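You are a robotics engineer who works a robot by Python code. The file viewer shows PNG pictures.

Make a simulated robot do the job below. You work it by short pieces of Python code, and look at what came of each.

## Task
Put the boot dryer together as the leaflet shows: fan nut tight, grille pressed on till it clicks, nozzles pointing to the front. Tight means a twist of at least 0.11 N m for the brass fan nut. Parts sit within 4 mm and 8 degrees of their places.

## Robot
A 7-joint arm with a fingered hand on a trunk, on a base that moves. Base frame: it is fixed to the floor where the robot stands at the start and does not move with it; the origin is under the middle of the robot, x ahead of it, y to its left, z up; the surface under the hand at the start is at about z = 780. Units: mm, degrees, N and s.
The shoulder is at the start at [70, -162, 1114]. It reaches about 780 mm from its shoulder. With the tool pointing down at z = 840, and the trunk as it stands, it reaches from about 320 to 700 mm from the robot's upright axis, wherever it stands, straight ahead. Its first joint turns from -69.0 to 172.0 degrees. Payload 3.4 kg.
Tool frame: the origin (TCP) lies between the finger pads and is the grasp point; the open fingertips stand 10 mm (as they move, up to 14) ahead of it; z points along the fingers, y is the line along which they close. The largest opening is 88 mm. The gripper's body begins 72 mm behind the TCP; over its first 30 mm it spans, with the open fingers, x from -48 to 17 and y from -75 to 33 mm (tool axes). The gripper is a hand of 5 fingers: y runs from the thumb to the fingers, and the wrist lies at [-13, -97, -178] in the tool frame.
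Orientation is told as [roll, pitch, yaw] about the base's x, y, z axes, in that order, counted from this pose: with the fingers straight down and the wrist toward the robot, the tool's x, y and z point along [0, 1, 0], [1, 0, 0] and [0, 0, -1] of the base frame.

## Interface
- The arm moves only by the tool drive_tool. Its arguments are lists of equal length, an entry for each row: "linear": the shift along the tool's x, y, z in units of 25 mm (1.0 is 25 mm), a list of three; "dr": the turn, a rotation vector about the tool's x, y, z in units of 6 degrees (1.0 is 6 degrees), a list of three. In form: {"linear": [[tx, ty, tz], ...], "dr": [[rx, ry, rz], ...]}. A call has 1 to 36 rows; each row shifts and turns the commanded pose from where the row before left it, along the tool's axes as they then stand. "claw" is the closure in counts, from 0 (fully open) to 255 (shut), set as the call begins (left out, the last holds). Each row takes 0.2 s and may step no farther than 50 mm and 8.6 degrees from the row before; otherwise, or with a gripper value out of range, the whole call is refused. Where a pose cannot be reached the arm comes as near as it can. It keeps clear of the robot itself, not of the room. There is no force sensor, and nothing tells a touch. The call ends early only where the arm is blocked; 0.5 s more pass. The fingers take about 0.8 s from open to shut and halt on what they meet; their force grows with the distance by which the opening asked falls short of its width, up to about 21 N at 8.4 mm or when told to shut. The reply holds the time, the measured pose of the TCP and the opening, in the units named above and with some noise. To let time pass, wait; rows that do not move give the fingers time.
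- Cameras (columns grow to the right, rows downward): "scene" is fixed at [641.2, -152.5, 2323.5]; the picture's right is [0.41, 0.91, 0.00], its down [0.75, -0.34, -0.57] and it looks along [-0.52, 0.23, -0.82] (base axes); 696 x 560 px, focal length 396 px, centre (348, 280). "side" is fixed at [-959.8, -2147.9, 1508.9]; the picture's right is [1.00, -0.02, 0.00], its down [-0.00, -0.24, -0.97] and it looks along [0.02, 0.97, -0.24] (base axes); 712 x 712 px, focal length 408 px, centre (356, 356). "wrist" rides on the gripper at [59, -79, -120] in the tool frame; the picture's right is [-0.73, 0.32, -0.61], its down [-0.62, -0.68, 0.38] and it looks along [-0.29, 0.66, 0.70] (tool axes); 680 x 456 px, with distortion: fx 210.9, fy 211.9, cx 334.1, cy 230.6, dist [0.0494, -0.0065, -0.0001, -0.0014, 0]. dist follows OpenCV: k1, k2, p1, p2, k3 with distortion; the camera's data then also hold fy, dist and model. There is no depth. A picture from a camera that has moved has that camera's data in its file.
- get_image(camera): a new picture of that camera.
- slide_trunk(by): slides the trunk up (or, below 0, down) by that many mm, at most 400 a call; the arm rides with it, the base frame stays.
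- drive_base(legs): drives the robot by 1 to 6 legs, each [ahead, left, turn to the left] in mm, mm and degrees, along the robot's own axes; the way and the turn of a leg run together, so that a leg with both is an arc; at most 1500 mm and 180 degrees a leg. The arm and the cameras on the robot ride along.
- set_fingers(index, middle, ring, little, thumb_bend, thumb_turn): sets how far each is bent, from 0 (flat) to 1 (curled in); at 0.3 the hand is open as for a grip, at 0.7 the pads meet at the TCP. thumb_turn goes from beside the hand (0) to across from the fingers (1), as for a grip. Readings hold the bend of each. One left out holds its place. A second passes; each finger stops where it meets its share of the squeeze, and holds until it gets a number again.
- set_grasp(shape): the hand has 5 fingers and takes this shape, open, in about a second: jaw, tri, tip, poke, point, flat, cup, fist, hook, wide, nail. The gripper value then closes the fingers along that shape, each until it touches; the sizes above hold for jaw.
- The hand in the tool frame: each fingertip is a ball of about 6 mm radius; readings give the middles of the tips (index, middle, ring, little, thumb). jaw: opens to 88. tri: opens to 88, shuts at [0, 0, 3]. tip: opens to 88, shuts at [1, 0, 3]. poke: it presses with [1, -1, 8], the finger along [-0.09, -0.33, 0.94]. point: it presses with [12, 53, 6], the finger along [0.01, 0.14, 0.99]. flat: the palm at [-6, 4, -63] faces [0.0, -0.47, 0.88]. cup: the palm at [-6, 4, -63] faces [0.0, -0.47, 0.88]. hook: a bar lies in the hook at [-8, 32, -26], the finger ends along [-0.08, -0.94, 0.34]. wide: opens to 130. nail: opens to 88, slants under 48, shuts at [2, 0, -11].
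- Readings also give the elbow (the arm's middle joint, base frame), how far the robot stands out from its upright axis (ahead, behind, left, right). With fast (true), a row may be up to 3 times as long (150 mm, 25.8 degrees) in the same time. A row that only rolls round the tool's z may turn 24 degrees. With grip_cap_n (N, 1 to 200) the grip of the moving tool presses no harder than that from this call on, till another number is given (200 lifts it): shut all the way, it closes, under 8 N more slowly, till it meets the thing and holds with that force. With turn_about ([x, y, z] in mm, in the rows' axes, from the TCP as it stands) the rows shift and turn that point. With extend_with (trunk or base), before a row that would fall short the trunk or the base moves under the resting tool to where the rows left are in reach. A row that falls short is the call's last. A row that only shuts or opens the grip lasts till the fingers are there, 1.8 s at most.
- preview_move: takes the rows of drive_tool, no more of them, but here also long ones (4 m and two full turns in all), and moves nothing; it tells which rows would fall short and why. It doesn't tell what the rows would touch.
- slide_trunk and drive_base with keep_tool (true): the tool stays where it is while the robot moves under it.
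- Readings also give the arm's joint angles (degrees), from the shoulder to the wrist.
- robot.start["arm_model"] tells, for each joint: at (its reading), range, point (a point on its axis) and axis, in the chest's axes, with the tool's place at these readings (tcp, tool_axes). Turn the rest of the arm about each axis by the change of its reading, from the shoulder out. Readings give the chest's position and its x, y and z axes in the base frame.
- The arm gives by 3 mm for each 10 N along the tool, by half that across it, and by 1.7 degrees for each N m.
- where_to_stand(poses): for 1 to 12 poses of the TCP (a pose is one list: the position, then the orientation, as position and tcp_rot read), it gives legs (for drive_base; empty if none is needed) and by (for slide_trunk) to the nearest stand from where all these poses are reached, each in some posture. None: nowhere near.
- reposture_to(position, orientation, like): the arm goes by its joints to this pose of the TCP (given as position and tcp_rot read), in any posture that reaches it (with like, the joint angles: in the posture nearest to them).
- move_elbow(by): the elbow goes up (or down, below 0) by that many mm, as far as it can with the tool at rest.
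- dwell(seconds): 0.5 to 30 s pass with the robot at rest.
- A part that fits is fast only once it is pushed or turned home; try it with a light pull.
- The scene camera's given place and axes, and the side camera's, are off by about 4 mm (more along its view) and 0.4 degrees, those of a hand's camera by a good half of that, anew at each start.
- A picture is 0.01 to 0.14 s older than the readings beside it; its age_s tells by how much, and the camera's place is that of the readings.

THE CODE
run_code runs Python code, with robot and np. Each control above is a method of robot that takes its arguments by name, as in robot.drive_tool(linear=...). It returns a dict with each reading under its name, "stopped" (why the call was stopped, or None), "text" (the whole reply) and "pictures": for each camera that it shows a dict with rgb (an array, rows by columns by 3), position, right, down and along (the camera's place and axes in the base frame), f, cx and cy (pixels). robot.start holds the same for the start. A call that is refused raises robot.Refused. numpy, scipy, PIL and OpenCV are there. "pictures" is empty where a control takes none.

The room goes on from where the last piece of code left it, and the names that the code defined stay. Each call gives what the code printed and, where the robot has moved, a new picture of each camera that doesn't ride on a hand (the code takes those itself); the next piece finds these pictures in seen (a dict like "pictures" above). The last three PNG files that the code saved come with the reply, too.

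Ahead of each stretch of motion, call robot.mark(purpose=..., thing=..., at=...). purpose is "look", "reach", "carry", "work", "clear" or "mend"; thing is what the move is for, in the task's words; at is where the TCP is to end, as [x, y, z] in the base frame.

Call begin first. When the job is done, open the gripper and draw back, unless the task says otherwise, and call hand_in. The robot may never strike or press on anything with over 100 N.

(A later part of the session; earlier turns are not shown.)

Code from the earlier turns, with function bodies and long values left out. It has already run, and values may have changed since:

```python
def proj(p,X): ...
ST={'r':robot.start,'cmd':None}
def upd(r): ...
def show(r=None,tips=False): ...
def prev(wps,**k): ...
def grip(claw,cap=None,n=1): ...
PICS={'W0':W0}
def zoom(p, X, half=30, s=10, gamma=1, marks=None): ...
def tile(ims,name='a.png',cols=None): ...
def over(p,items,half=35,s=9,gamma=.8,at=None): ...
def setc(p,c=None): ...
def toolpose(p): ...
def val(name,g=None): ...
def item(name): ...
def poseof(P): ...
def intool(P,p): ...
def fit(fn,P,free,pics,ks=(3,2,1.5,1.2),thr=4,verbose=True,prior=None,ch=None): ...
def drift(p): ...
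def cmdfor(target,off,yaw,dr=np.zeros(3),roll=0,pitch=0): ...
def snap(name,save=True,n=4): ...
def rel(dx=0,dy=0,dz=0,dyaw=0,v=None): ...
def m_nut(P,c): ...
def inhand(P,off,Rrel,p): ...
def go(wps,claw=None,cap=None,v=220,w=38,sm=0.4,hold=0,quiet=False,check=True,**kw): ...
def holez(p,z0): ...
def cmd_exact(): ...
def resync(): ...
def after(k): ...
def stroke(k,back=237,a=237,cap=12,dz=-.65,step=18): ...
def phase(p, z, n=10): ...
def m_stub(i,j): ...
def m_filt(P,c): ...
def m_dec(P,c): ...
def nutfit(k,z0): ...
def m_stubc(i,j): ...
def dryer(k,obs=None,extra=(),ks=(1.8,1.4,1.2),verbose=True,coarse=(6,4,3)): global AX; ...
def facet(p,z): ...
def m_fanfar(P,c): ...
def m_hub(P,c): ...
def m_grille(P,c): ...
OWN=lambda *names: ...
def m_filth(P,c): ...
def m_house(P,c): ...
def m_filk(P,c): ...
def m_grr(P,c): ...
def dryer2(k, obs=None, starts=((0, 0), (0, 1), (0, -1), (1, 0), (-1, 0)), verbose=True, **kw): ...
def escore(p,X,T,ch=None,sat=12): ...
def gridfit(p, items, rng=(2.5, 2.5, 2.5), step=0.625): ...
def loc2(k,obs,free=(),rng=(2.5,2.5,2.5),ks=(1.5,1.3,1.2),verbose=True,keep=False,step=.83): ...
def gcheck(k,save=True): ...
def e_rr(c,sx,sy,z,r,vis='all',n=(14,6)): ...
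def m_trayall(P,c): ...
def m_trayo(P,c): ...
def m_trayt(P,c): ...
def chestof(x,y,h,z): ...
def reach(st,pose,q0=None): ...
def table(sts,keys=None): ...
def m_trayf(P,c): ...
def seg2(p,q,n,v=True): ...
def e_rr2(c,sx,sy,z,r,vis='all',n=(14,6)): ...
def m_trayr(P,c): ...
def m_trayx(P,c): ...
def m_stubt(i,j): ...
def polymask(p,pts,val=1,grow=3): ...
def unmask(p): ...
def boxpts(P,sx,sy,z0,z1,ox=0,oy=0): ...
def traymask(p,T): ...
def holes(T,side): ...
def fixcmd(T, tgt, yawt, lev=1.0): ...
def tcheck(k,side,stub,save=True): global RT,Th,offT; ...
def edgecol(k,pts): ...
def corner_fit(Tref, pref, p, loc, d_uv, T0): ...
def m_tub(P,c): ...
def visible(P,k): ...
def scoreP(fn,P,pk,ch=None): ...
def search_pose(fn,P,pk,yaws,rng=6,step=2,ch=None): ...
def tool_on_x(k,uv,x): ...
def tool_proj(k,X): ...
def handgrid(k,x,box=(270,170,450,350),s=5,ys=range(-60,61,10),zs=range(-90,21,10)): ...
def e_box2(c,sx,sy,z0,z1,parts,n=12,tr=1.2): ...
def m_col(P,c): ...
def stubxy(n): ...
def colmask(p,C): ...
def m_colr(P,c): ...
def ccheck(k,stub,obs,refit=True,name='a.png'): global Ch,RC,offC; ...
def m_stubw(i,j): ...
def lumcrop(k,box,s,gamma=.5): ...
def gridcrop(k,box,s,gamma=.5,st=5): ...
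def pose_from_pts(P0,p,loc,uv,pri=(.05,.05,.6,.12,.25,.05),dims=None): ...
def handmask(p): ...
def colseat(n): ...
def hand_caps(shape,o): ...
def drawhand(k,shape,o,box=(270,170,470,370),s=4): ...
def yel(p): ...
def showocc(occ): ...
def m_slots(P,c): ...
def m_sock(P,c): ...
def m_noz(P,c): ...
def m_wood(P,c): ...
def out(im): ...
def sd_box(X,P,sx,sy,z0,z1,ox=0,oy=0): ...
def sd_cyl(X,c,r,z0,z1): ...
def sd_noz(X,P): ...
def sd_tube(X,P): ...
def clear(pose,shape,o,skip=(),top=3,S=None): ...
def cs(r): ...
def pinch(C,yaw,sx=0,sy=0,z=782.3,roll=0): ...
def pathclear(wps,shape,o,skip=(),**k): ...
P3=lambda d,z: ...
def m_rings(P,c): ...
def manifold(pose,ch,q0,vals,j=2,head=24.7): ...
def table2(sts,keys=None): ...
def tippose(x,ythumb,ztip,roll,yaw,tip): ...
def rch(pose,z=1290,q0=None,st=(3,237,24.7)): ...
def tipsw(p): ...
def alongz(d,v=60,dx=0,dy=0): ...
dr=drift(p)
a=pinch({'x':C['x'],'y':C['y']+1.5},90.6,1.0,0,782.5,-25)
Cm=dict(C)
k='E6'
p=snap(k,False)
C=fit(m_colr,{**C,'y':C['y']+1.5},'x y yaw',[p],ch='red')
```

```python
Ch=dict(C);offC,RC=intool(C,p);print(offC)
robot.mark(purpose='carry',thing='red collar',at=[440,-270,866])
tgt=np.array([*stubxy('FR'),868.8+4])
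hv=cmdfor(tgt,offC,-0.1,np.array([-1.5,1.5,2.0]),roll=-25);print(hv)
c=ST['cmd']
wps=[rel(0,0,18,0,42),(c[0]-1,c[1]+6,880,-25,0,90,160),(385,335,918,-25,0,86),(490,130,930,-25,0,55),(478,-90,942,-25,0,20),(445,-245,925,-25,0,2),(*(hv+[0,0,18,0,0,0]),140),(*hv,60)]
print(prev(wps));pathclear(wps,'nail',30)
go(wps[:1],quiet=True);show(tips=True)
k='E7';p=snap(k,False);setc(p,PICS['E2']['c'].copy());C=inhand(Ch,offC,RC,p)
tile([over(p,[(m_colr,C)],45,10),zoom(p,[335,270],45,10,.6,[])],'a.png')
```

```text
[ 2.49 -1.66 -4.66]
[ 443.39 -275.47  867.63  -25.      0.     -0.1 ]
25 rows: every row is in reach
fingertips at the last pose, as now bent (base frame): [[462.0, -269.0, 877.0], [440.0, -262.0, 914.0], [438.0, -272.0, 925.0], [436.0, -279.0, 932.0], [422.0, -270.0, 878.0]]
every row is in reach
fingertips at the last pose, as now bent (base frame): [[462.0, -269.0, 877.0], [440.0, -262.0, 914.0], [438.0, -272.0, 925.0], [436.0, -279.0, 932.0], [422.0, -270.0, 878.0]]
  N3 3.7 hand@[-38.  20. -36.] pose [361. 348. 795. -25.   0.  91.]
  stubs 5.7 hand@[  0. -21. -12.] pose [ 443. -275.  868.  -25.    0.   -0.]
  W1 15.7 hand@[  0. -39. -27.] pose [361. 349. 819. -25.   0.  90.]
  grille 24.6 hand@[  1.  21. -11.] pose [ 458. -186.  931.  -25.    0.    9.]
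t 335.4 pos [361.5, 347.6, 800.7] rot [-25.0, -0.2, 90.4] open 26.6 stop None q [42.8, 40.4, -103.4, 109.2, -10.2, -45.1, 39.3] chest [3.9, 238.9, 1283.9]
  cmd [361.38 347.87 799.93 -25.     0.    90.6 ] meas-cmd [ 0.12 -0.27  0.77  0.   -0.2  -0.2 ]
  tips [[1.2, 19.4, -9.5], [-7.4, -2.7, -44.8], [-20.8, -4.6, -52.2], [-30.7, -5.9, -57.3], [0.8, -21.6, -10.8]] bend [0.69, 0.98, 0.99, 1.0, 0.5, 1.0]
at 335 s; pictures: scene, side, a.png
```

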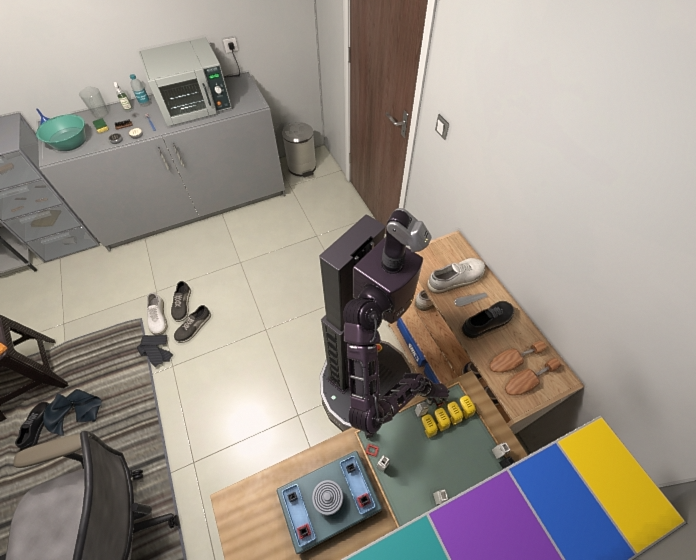

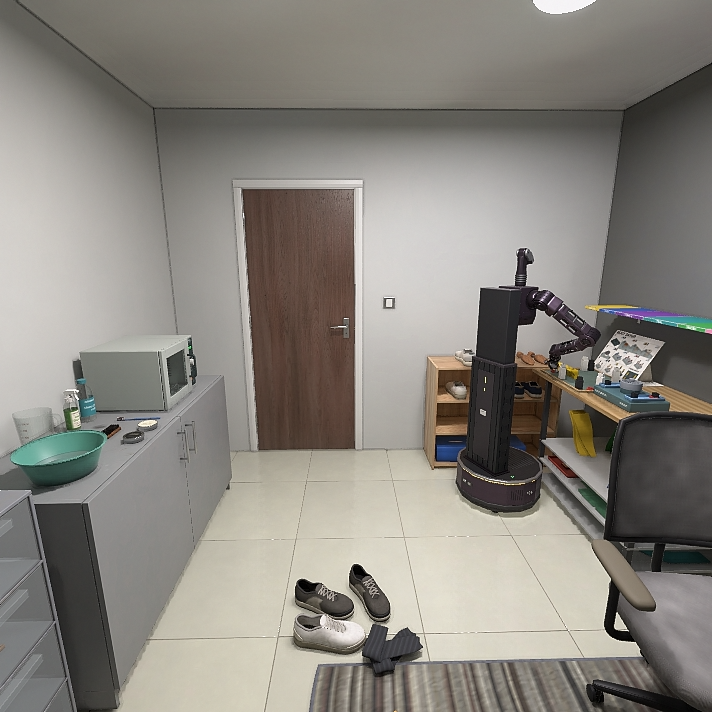

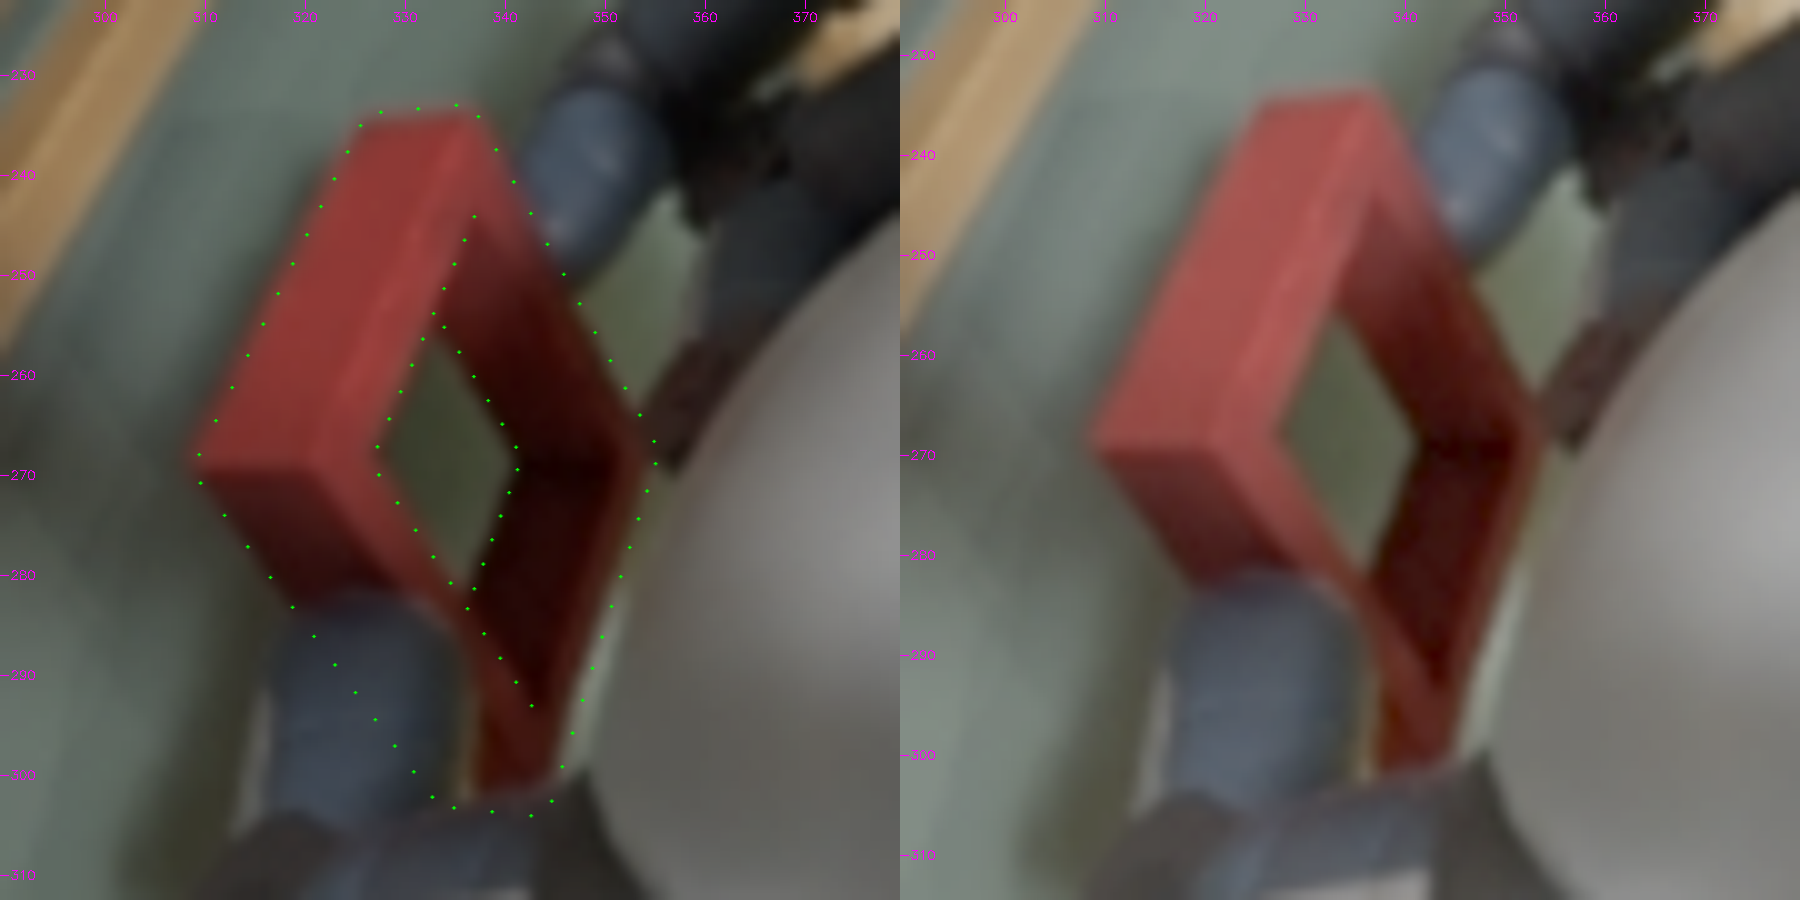

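```python
c=ST['cmd']
wps=[(c[0]-4,c[1]+6,878,-25,0,90,150),(385,335,920,-25,0,86),(490,130,932,-25,0,55),(478,-90,945,-25,0,20),(445,-245,928,-25,0,2),(*(hv+[0,0,20,0,0,0]),130),(*(hv+[0,0,1,0,0,0]),60)]
go(wps,v=200);
k='E8';p=snap(k);C=inhand(Ch,offC,RC,p);colmask(p,C);loc2(k,['grR','swRR','swFR']);C=inhand(Ch,offC,RC,p);e=poseof(C)[0]-[*stubxy('FR'),868.8];print(e,C['yaw'],C['rx'],C['ry'])
tile([over(p,[(m_colr,C),item('swFR')],50,9),over(p,[item('grR'),item('swRR')],110,4)],'a.png')
```

```text
t 341.3 pos [443.4, -275.9, 868.3] rot [-25.1, -0.2, -0.2] open 26.6 stop None q [66.3, 98.3, -135.4, 84.0, -25.1, -24.2, 120.1] chest [2.9, 236.8, 1280.3]
  cmd [ 443.39 -275.47  868.63  -25.      0.     -0.1 ] meas-cmd [ 0.01 -0.43 -0.33 -0.1  -0.2  -0.1 ]

E8 c-HE [-0.51 -0.53 -0.18  0.    0.03 -0.02] sd [0.08 0.17 0.11]
res grR/E8:161:0.25 swRR/E8:82:0.60 swFR/E8:26:0.43
grid [ 1.65 -0.01 -0.84] tool [ 442.79 -276.43  868.74] [-25.14  -0.35  -0.24] drift [-0.6  -0.96  0.11 -0.14 -0.35 -0.14]
[ 0.89 -2.45  3.09] -0.1945388763766832 -0.14919143079731298 -0.028822432090866653
at 341 s; pictures: scene, side, w.png, a.png
```

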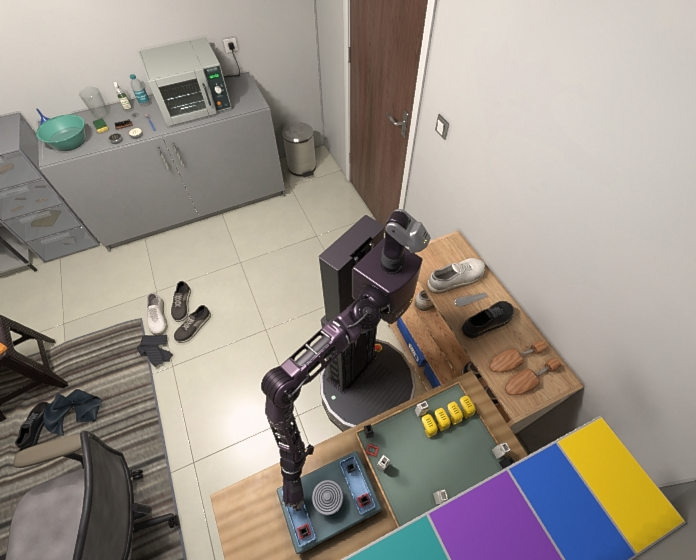

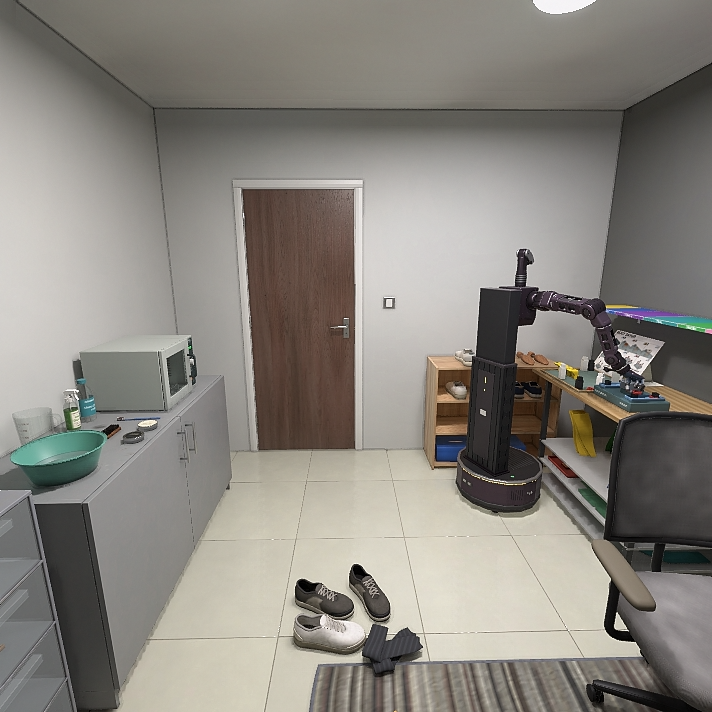

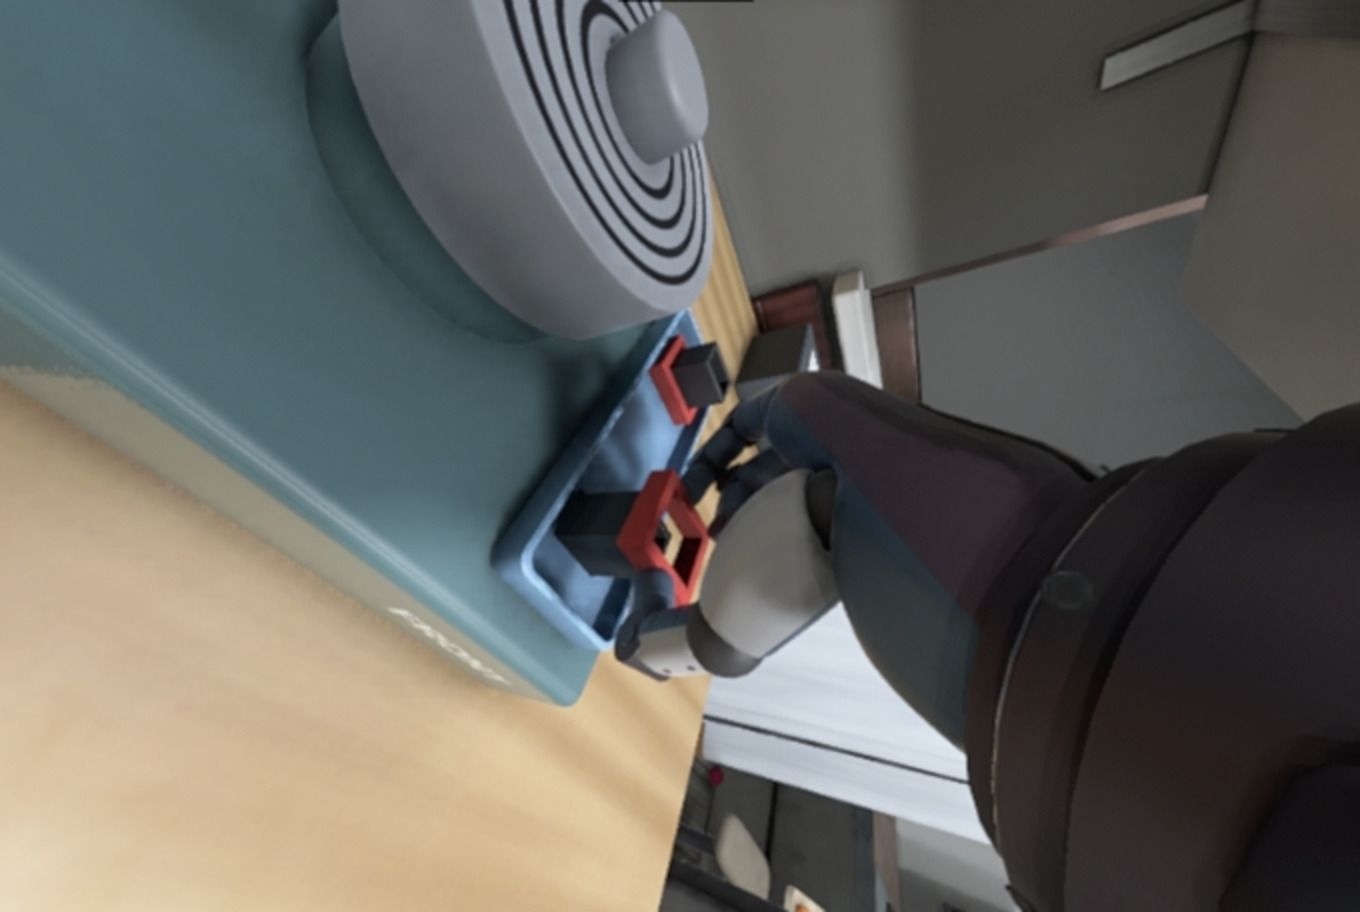

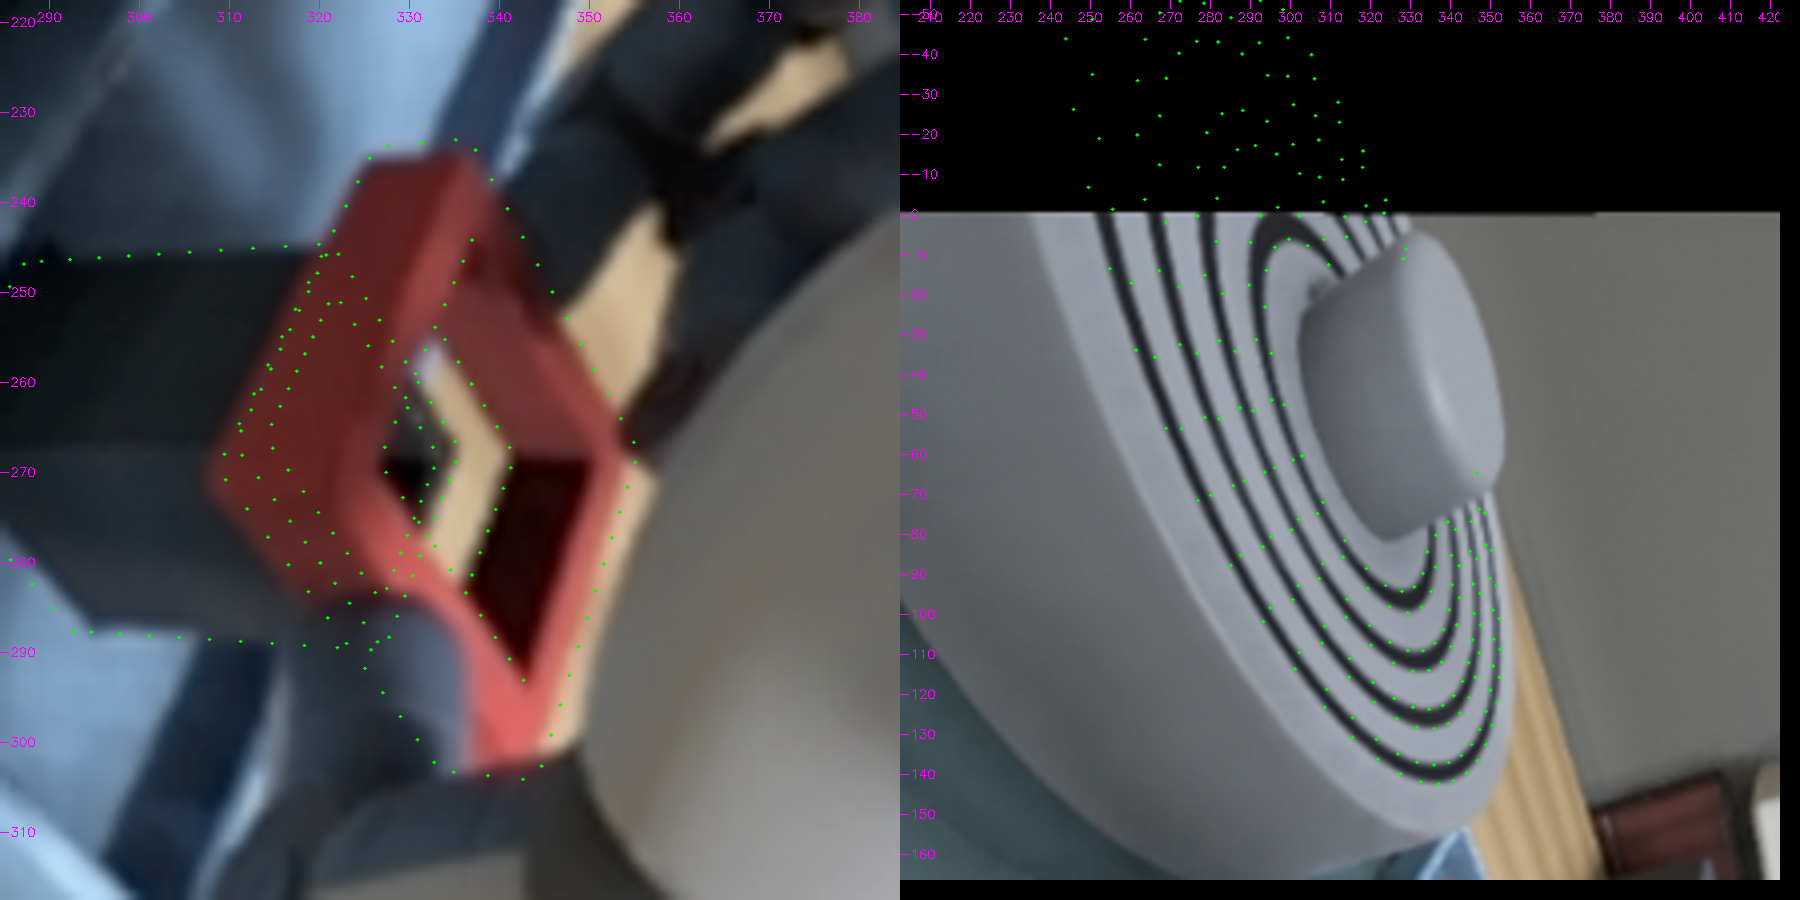

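```python
CL2=[[-15.1,18.2,0],[15.1,18.2,0],[15.1,18.2,8.5],[10.8,-13.6,0],[10.8,-13.6,8.5],[-10.8,-13.6,8.5],[-10.8,13.6,8.5]]
uv=[[307.6,270.4],[325.3,235.8],[336,234.3],[341,268.6],[350.7,268.5],[343,293.6],[326.3,269.3]]
Q=pose_from_pts(C,p,CL2,uv,pri=(.3,.3,.8,.25,.25,.1));e=poseof(Q)[0]-[*stubxy('FR'),868.8];print(e,Q['yaw'],Q['rx'],Q['ry'])
offC,RC=intool(Q,p);print(offC)
go([rel(-e[0],-e[1],0,0,40)],hold=1)
k='E9';p=snap(k,False);C=inhand(Ch,offC,RC,p);colmask(p,C);loc2(k,['grR','swRR','swFR']);C=inhand(Ch,offC,RC,p);e=poseof(C)[0]-[*stubxy('FR'),868.8];print(e,C['yaw'],C['rx'],C['ry'])
tile([over(p,[(m_colr,C)],50,9),zoom(p,[325,270],50,9,.55,[])],'a.png')
```

```text
res [ 0.8  0.  -0.  -0.6 -0.3 -0.1  0.  -0.1  0.3 -0.  -0.2  0.6 -0.5  0. ]
[ 0.55 -2.59  2.62] 0.1561006736667997 -0.5321851697149983 0.22000356829240642
[ 2.55 -2.   -4.17]
t 342.3 pos [442.1, -272.6, 868.0] rot [-25.1, -0.2, -0.2] open 26.6 stop None q [64.6, 96.9, -135.6, 83.9, -26.5, -25.6, 123.1] chest [3.3, 236.3, 1286.1]
  cmd [ 442.84 -272.88  868.63  -25.      0.     -0.1 ] meas-cmd [-0.74  0.28 -0.63 -0.1  -0.2  -0.1 ]

E9 c-HE [-0.54  0.1   0.04 -0.01  0.   -0.02] sd [0.08 0.16 0.1 ]
res grR/E9:176:0.25 swRR/E9:86:0.73 swFR/E9:32:0.64
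grid [-0.01  0.82 -0.01] tool [ 441.75 -273.16  868.69] [-25.14  -0.31  -0.27] drift [-1.09 -0.28  0.07 -0.14 -0.31 -0.17]
[-0.49  0.68  2.58] 0.12738465700608814 -0.5284419631100717 0.2584689107814809
at 342 s; pictures: scene, side, a.png
```

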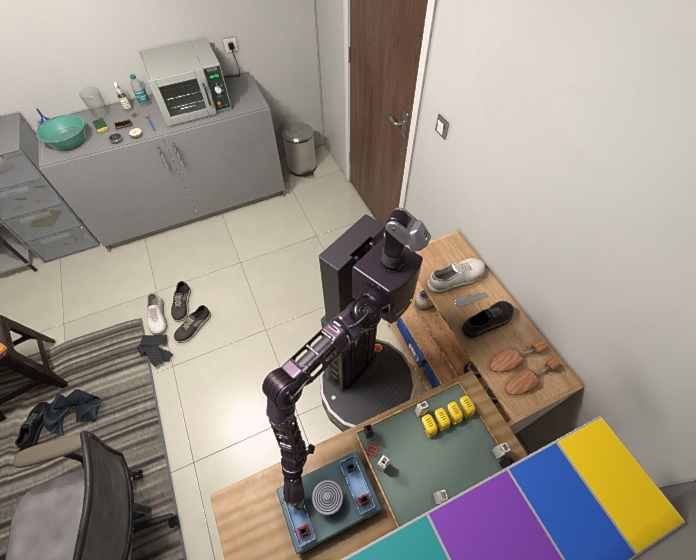

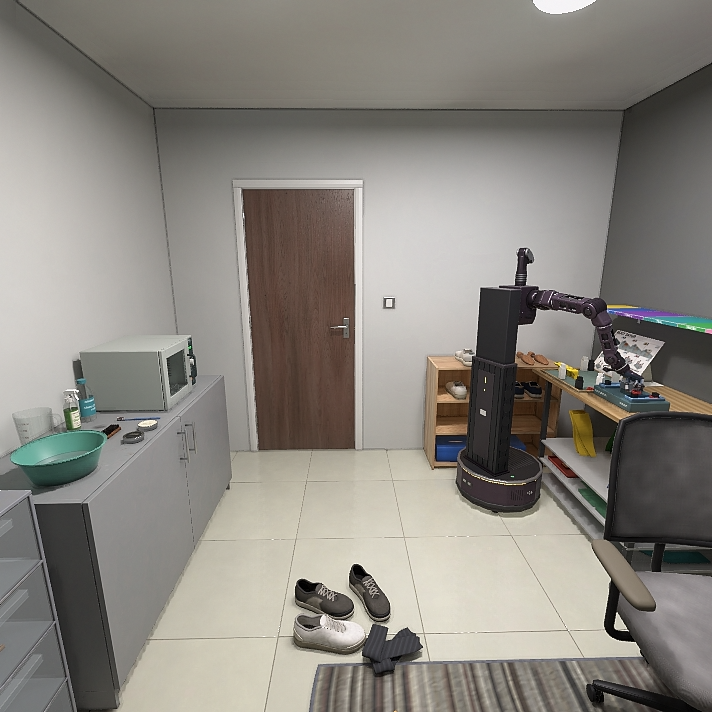

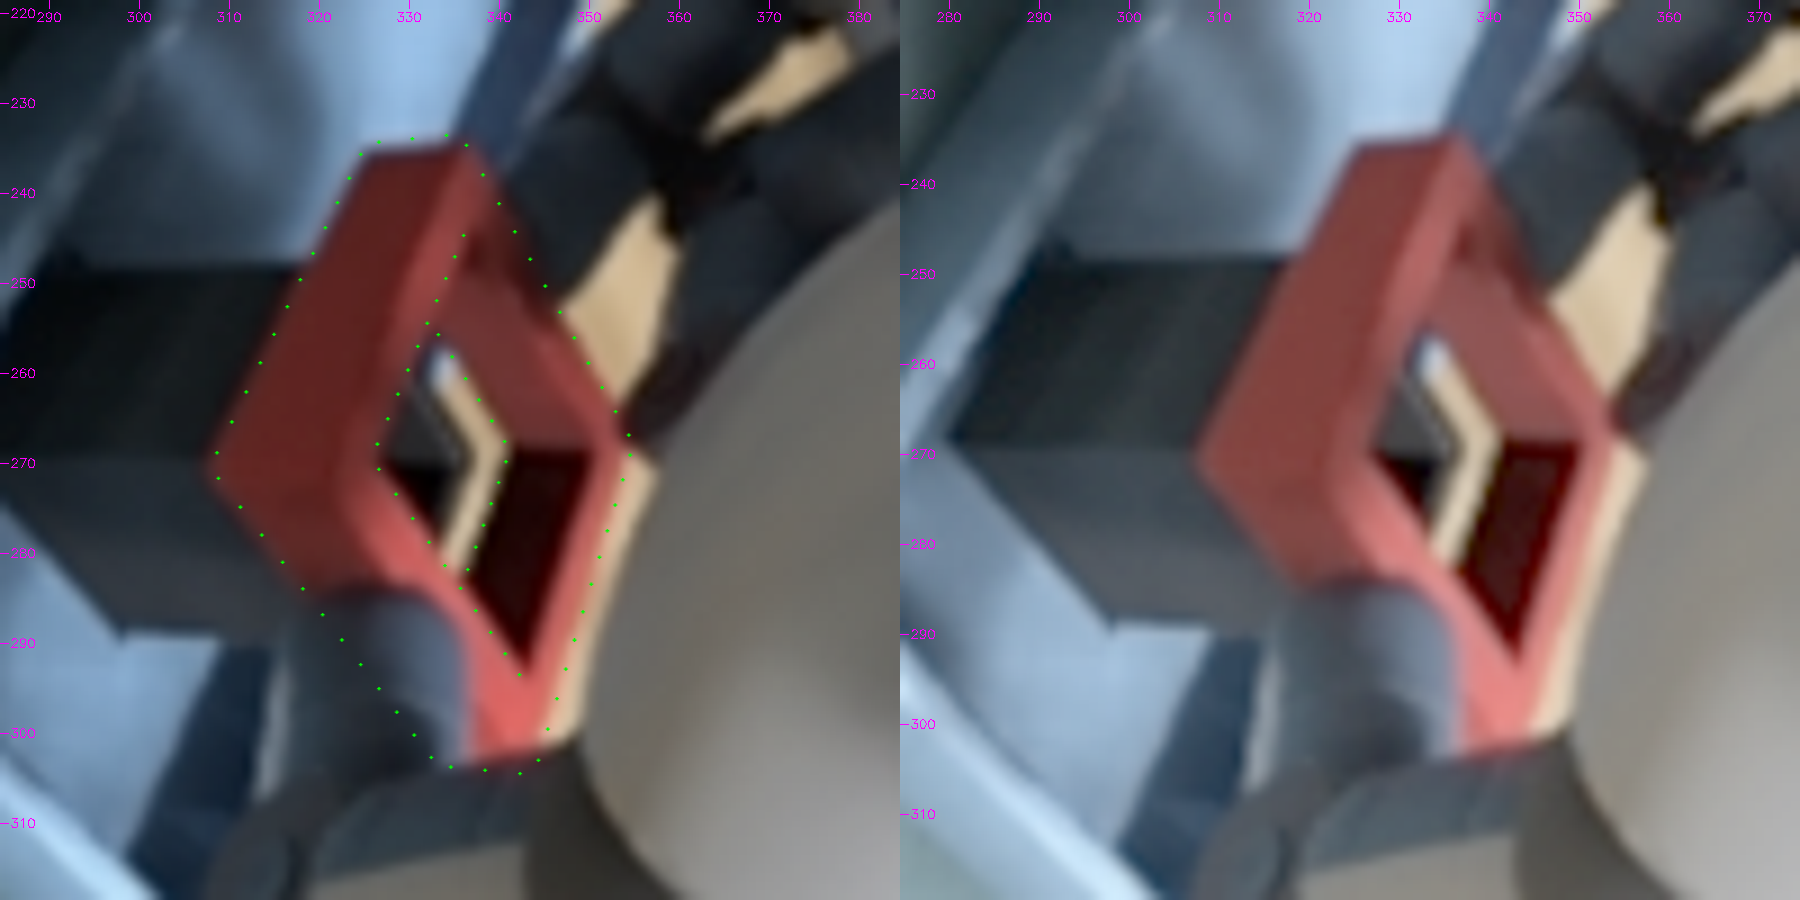

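```python
dz=e[2]+11
r=upd(robot.slide_trunk(by=-dz));ST['cmd'][2]-=dz;show(tips=True)
k='E10';p=snap(k,False);C=inhand(Ch,offC,RC,p);colmask(p,C);loc2(k,['grR','swRR','swFR']);C=inhand(Ch,offC,RC,p);e=poseof(C)[0]-[*stubxy('FR'),868.8];print(e,C['yaw'])
tile([over(p,[(m_colr,C)],50,9),zoom(p,[325,270],50,9,.55,[])],'a.png')
```

```text
t 343.2 pos [441.5, -274.1, 855.6] rot [-25.1, -0.2, -0.2] open 26.6 stop None q [61.9, 96.7, -133.3, 84.0, -26.8, -25.7, 123.9] chest [3.3, 236.9, 1271.5]
  cmd [ 442.84 -272.88  855.05  -25.      0.     -0.1 ] meas-cmd [-1.34 -1.22  0.55 -0.1  -0.2  -0.1 ]
  tips [[1.9, 17.6, -10.7], [-7.4, -2.7, -44.8], [-20.8, -4.6, -52.2], [-30.7, -5.9, -57.3], [0.8, -21.6, -10.8]] bend [0.7, 0.98, 0.99, 1.0, 0.5, 1.0]

E10 c-HE [ 0.22  0.45  0.44 -0.01 -0.03 -0.02] sd [0.08 0.25 0.12]
res grR/E10:149:0.21 swRR/E10:94:0.69 swFR/E10:28:0.48
grid [-0.84 -0.01  0.82] tool [ 442.1  -273.58  855.73] [-25.15  -0.34  -0.24] drift [-0.74 -0.7   0.68 -0.15 -0.34 -0.14]
[ -0.14   0.26 -10.39] 0.1563348625170554
at 343 s; pictures: scene, side, a.png
```

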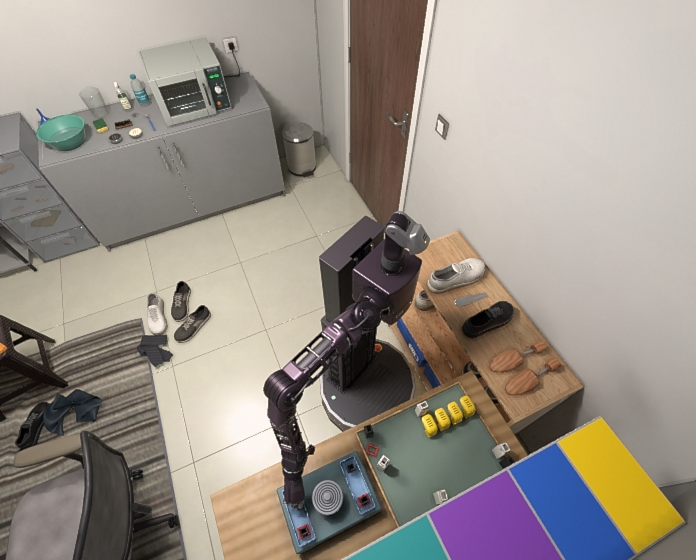

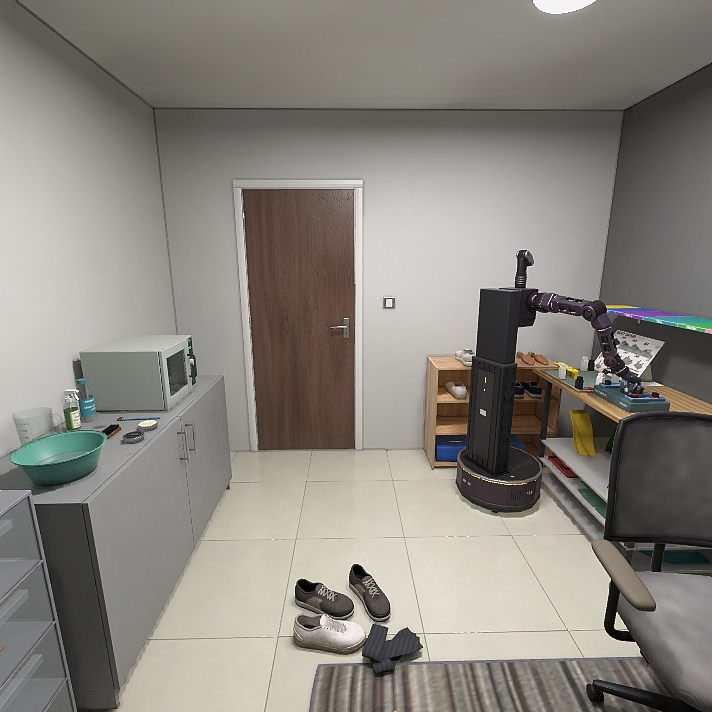

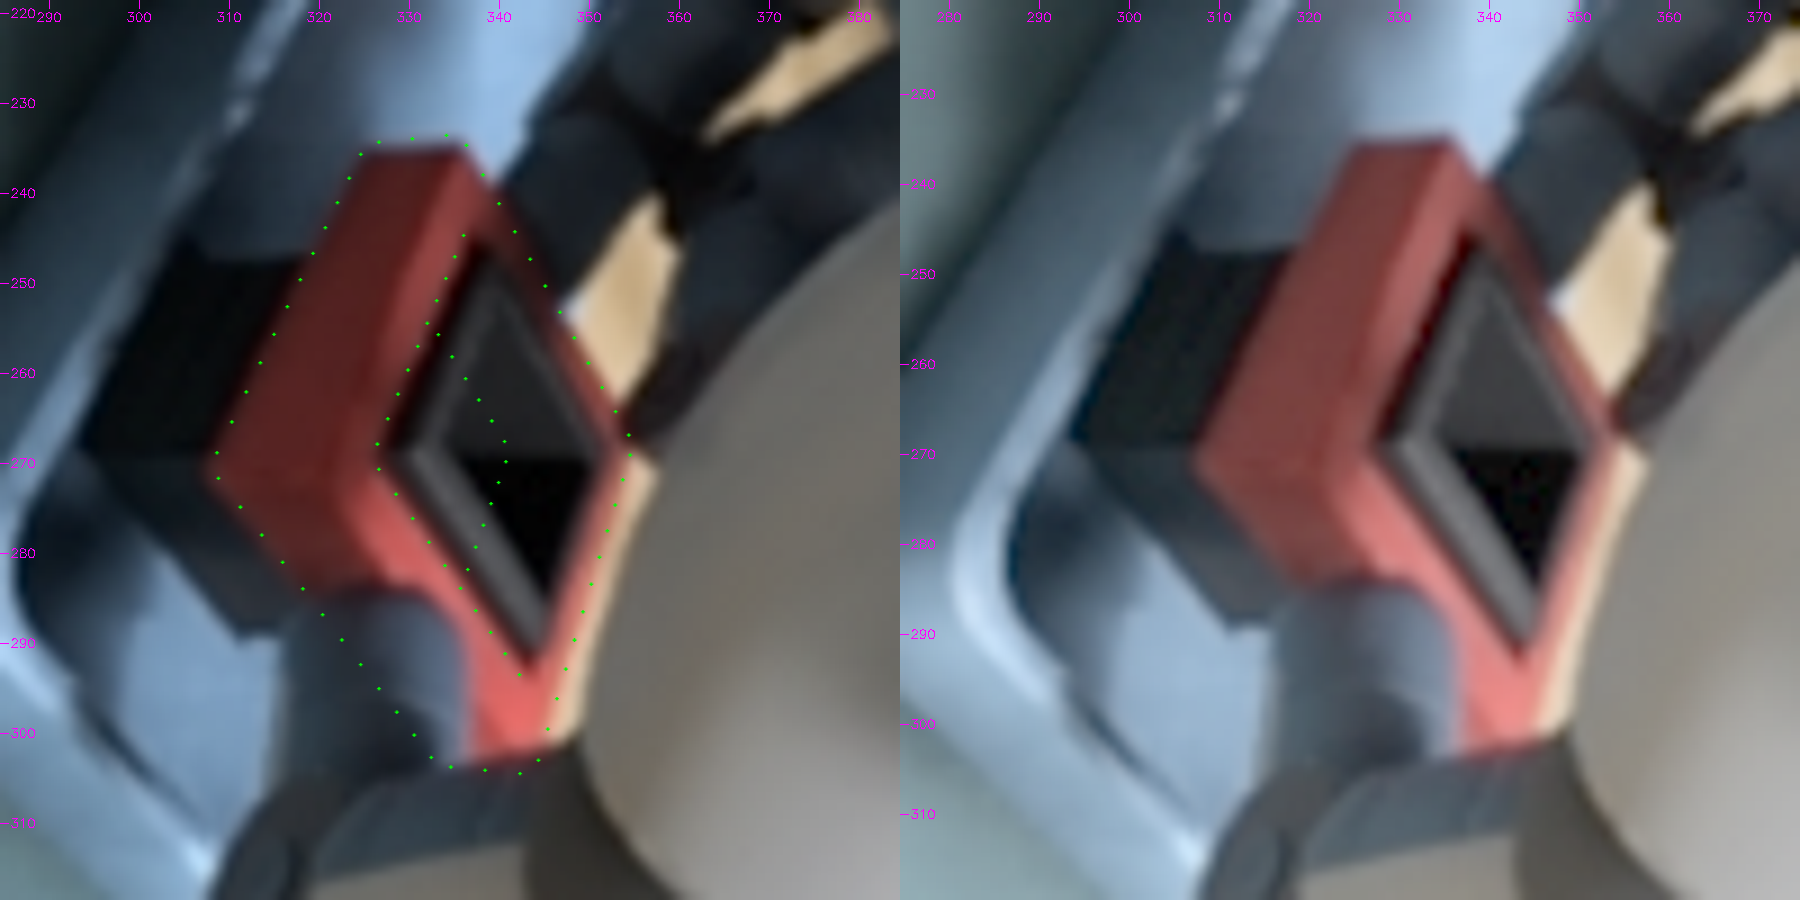

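```python
robot.mark(purpose='clear',thing='red collar',at=[443,-273,900])
grip(142,n=2)
k='E11';p=snap(k,False);unmask(p);loc2(k,['grR','swRR'])
S_=colseat('FR');S_['z']=841
tile([over(p,[(m_colr,S_)],50,8),zoom(p,proj(p,np.array([[*stubxy('FR'),845]]))[0],50,8,.6,[])],'a.png')
for sx in(0,3,6):
  for roll in(0,-10,10):
    a=pinch(val('cA'),-43.6,sx,0,782.3,roll);print(sx,roll,a.round(1),cs(clear(a,'nail',39)),rch(a,1285))
a=pinch(val('cA'),-43.6,6)
wps=[rel(0,0,45,0,120),(432,-200,935,-15,0,-8),(420,-40,925,-4,0,-30),(a[0],a[1],880,0,0,-43.6,150),(a[0],a[1],830,0,0,-43.6,100)]
print(prev(wps));pathclear(wps,'nail',40)
```

```text
t 344.6 pos [441.9, -274.1, 855.5] rot [-25.1, -0.2, -0.2] open 39.9 stop None q [61.9, 96.7, -133.2, 83.9, -26.7, -25.7, 123.8] chest [3.4, 236.7, 1271.5]
  cmd [ 442.84 -272.88  855.05  -25.      0.     -0.1 ] meas-cmd [-0.94 -1.22  0.45 -0.1  -0.2  -0.1 ]
  tips [[0.5, 25.3, -9.9], [-7.5, -2.6, -40.5], [-21.5, -5.0, -48.5], [-31.1, -5.8, -52.3], [-0.4, -27.4, -11.1]] bend [0.6, 0.93, 0.96, 0.97, 0.39, 1.0]

E11 c-HE [ 0.3   0.43  0.35 -0.01 -0.   -0.02] sd [0.1  0.34 0.16]
res grR/E11:149:0.20 swRR/E11:89:0.71
grid [-1.67 -0.01  0.82] tool [ 442.46 -273.52  855.66] [-25.13  -0.33  -0.25] drift [-0.38 -0.64  0.61 -0.13 -0.33 -0.15]
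0 0 [411.   38.3 782.3   0.    0.  -43.6] K1 1.8 @(0, -44, -16) | wood 2.2 @(2, 35, -17) | base 6.6 @(-38, 22, -56) e0 q [  37.   64. -102.  108.   12.  -78.  149.] m3(6) elbow [ 328.  -82. 1153.]
0 -10 [409.7  36.9 782.5 -10.    0.  -43.6] wood 2.4 @(2, 38, -19) | K1 2.6 @(0, -44, -16) | W2 10.0 @(7, 27, -68) e0 q [  53.   58. -119.  106.   26.  -80.  147.] m1(6) elbow [ 363.  -49. 1163.]
0 10 [412.3  39.7 782.5  10.    0.  -43.6] K1 -1.2 @(0, -40, -42) | base -0.3 @(-38, 22, -62) | wood 1.8 @(2, 35, -17) e0 q [  32.   66. -101.  109.    1.  -73.  160.] m8(6) elbow [ 316.  -95. 1155.]
3 0 [413.1  40.5 782.3   0.    0.  -43.6] wood 3.6 @(2, 38, -19) | K1 4.6 @(0, -43, -23) | base 8.8 @(-38, 22, -56) e0 q [  37.   64. -102.  108.   12.  -78.  149.] m3(6) elbow [ 329.  -81. 1152.]
3 -10 [411.7  39.1 782.5 -10.    0.  -43.6] wood 3.9 @(2, 38, -19) | K1 5.4 @(0, -44, -16) | W2 7.2 @(7, 27, -68) e0 q [  53.   58. -119.  105.   26.  -80.  147.] m1(6) elbow [ 364.  -47. 1163.]
3 10 [414.4  41.8 782.5  10.    0.  -43.6] K1 0.7 @(0, -40, -42) | base 1.9 @(-38, 22, -62) | wood 3.2 @(2, 38, -19) e0 q [  33.   66. -101.  109.    1.  -73.  159.] m8(6) elbow [ 316.  -94. 1155.]
6 0 [415.1  42.6 782.3   0.    0.  -43.6] wood 5.2 @(2, 38, -19) | K1 7.4 @(0, -42, -31) | base 10.9 @(-38, 22, -56) e0 q [  37.   63. -102.  108.   13.  -78.  149.] m3(6) elbow [ 330.  -80. 1151.]
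6 -10 [413.8  41.2 782.5 -10.    0.  -43.6] W2 4.4 @(7, 27, -68) | wood 5.6 @(2, 38, -19) | K1 8.3 @(0, -44, -16) e0 q [  53.   57. -119.  105.   27.  -80.  147.] m1(6) elbow [ 366.  -45. 1163.]
6 10 [416.5  44.  782.5  10.    0.  -43.6] K1 2.9 @(0, -40, -42) | base 3.9 @(-38, 22, -65) | wood 4.6 @(2, 38, -19) e0 q [  33.   66. -101.  109.    1.  -74.  159.] m7(6) elbow [ 317.  -93. 1154.]
16 rows: would fall short: row 12 (row 12: joint 3, 6 at its end (1 is at the shoulder); short by 10.0 mm and 1.0 degrees; another posture of the arm reaches the last pose; with extend_with the robot looks for a place from which the rows are in reach)
fingertips at the last pose, as now bent (base frame): [[433.0, 26.0, 840.0], [407.0, 39.0, 870.0], [396.0, 30.0, 877.0], [389.0, 24.0, 883.0], [395.0, 61.0, 841.0]]
would fall short: row 12 (row 12: joint 3, 6 at its end (1 is at the shoulder); short by 10.0 mm and 1.0 degrees; another posture of the arm reaches the last pose; with extend_with the robot looks for a place from which the rows are in reach)
fingertips at the last pose, as now bent (base frame): [[433.0, 26.0, 840.0], [407.0, 39.0, 870.0], [396.0, 30.0, 877.0], [389.0, 24.0, 883.0], [395.0, 61.0, 841.0]]
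  stubs 6.6 hand@[ -8.   6. -24.] pose [ 443. -273.  857.  -25.    0.   -0.]
  K1 7.6 hand@[  0. -45. -16.] pose [415.  43. 830.   0.   0. -44.]
  W2 22.8 hand@[  2.  39. -19.] pose [415.  42. 867.  -0.   0. -43.]
  grille 33.1 hand@[  2.  32. -15.] pose [ 430. -173.  932.  -13.    0.  -12.]
at 345 s; pictures: scene, side, a.png
```

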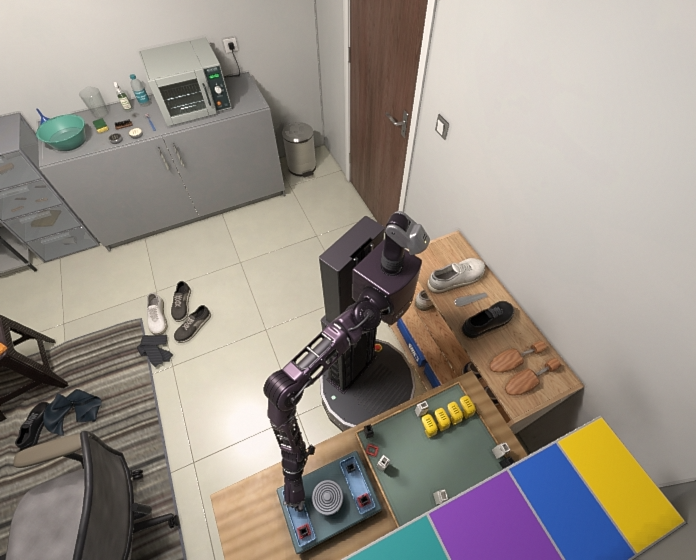

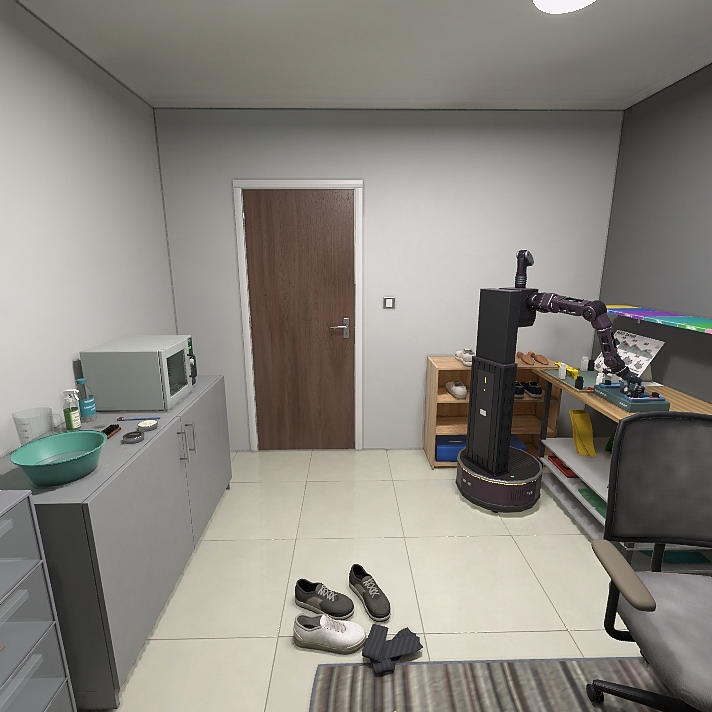

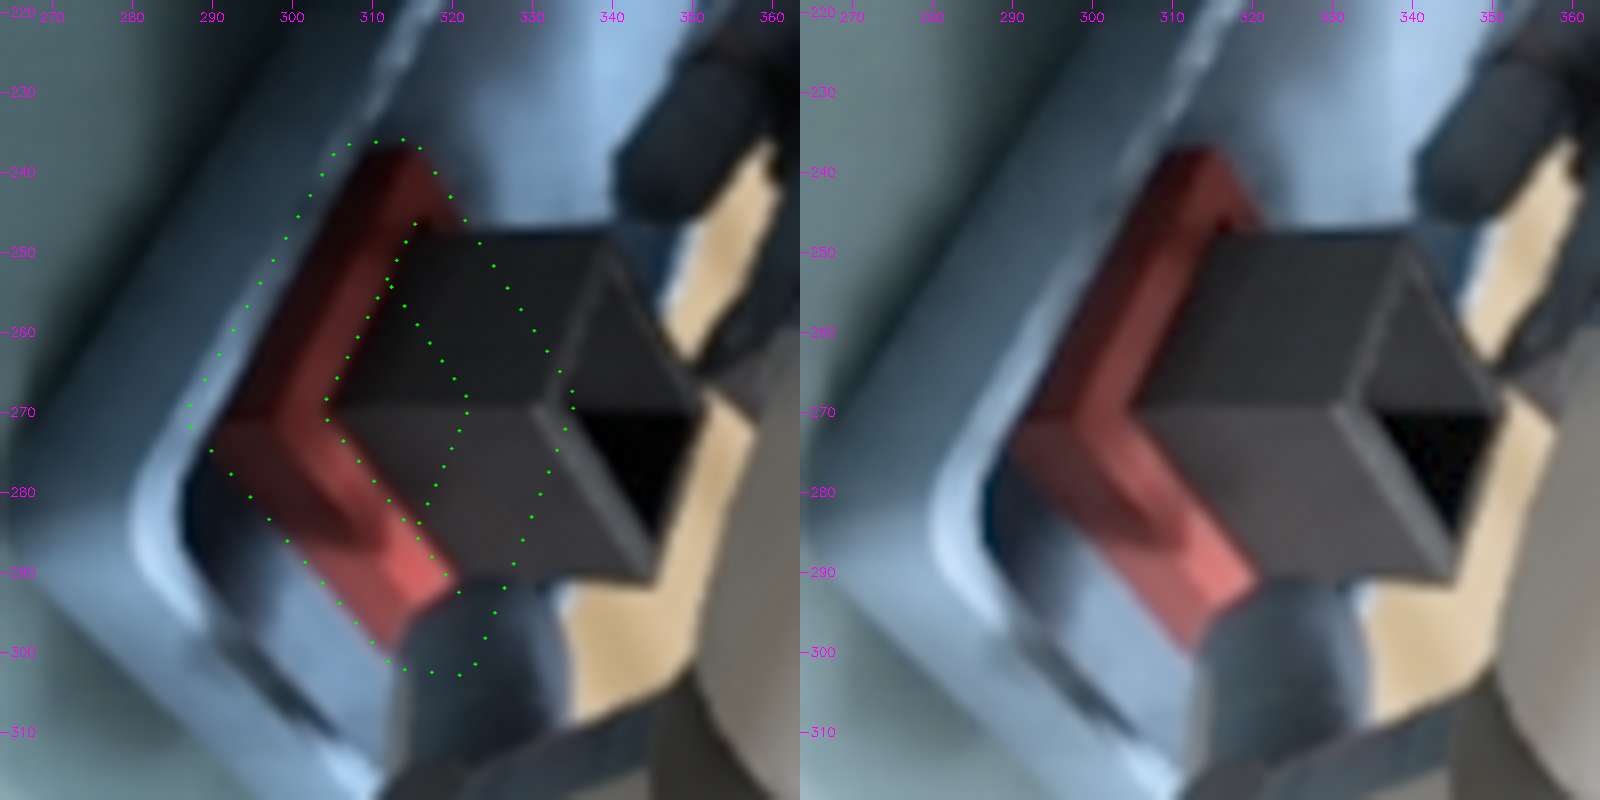

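```python
for z in(1300,1320,1340):
    for ps in([415,43,782,0,0,-43.6],[415,43,860,0,0,-43.6],[440,-60,852,0,0,0]): print(z,ps,rch(ps,z))
r=upd(robot.slide_trunk(by=55));ST['cmd'][2]+=55;show()
a=pinch(val('cA'),-43.6,6)
wps=[(428,-200,932,-15,0,-6),(420,-50,915,-4,0,-24),(a[0],a[1]-2,872,0,0,-41,150),(a[0],a[1],825,0,0,-43.6,100)]
print(prev(wps));pathclear(wps,'nail',40);print(prev(wps+[tuple(a)]))
```

```text
1300 [415, 43, 782, 0, 0, -43.6] e0 q [  36.   61. -101.  104.   12.  -77.  149.] m4(6) elbow [ 328.  -74. 1156.]
1300 [415, 43, 860, 0, 0, -43.6] e0 q [  72.   65. -137.  121.   20.  -80.  159.] m1(6) elbow [ 369.  -70. 1234.]
1300 [440, -60, 852, 0, 0, 0] e0 q [  49.   89. -118.  105.  -22.  -33.  133.] m29(3) elbow [ 276. -154. 1270.]
1320 [415, 43, 782, 0, 0, -43.6] e0 q [  33.   59. -100.   99.   11.  -74.  150.] m7(6) elbow [ 326.  -66. 1163.]
1320 [415, 43, 860, 0, 0, -43.6] e0 q [  60.   65. -125.  117.   18.  -80.  155.] m1(6) elbow [ 357.  -76. 1231.]
1320 [440, -60, 852, 0, 0, 0] e0 q [  43.   85. -114.  101.  -26.  -34.  138.] m33(3) elbow [ 285. -147. 1275.]
1340 [415, 43, 782, 0, 0, -43.6] e0 q [ 31.  56. -99.  94.  10. -72. 150.] m9(6) elbow [ 322.  -57. 1169.]
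1340 [415, 43, 860, 0, 0, -43.6] e0 q [  44.   66. -108.  113.   15.  -80.  150.] m1(6) elbow [ 337.  -84. 1225.]
1340 [440, -60, 852, 0, 0, 0] e0 q [  37.   82. -110.   97.  -29.  -34.  142.] m30(7) elbow [ 291. -140. 1278.]
t 345.9 pos [441.8, -273.4, 909.2] rot [-25.1, -0.2, -0.2] open 39.9 stop None q [60.7, 97.2, -131.6, 84.5, -26.3, -25.6, 123.0] chest [3.0, 235.1, 1323.4]
  cmd [ 442.84 -272.88  910.05  -25.      0.     -0.1 ] meas-cmd [-1.04 -0.52 -0.85 -0.1  -0.2  -0.1 ]
13 rows: every row is in reach
fingertips at the last pose, as now bent (base frame): [[433.0, 26.0, 835.0], [407.0, 40.0, 865.0], [396.0, 31.0, 872.0], [389.0, 26.0, 877.0], [395.0, 61.0, 836.0]]
every row is in reach
fingertips at the last pose, as now bent (base frame): [[433.0, 26.0, 835.0], [407.0, 40.0, 865.0], [396.0, 31.0, 872.0], [389.0, 26.0, 877.0], [395.0, 61.0, 836.0]]
  K1 7.2 hand@[  0. -45. -16.] pose [415.  42. 828.   0.   0. -43.]
  grille 30.2 hand@[  2.  36. -17.] pose [ 426. -161.  927.  -12.    0.  -11.]
  stubs 39.3 hand@[  1.  26. -11.] pose [418. -12. 897.  -2.   0. -31.]
14 rows: every row is in reach
fingertips at the last pose, as now bent (base frame): [[433.0, 26.0, 792.0], [407.0, 40.0, 822.0], [396.0, 32.0, 829.0], [389.0, 26.0, 834.0], [395.0, 61.0, 793.0]]
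every row is in reach
fingertips at the last pose, as now bent (base frame): [[433.0, 26.0, 792.0], [407.0, 40.0, 822.0], [396.0, 32.0, 829.0], [389.0, 26.0, 834.0], [395.0, 61.0, 793.0]]
at 346 s; pictures: scene, side
```

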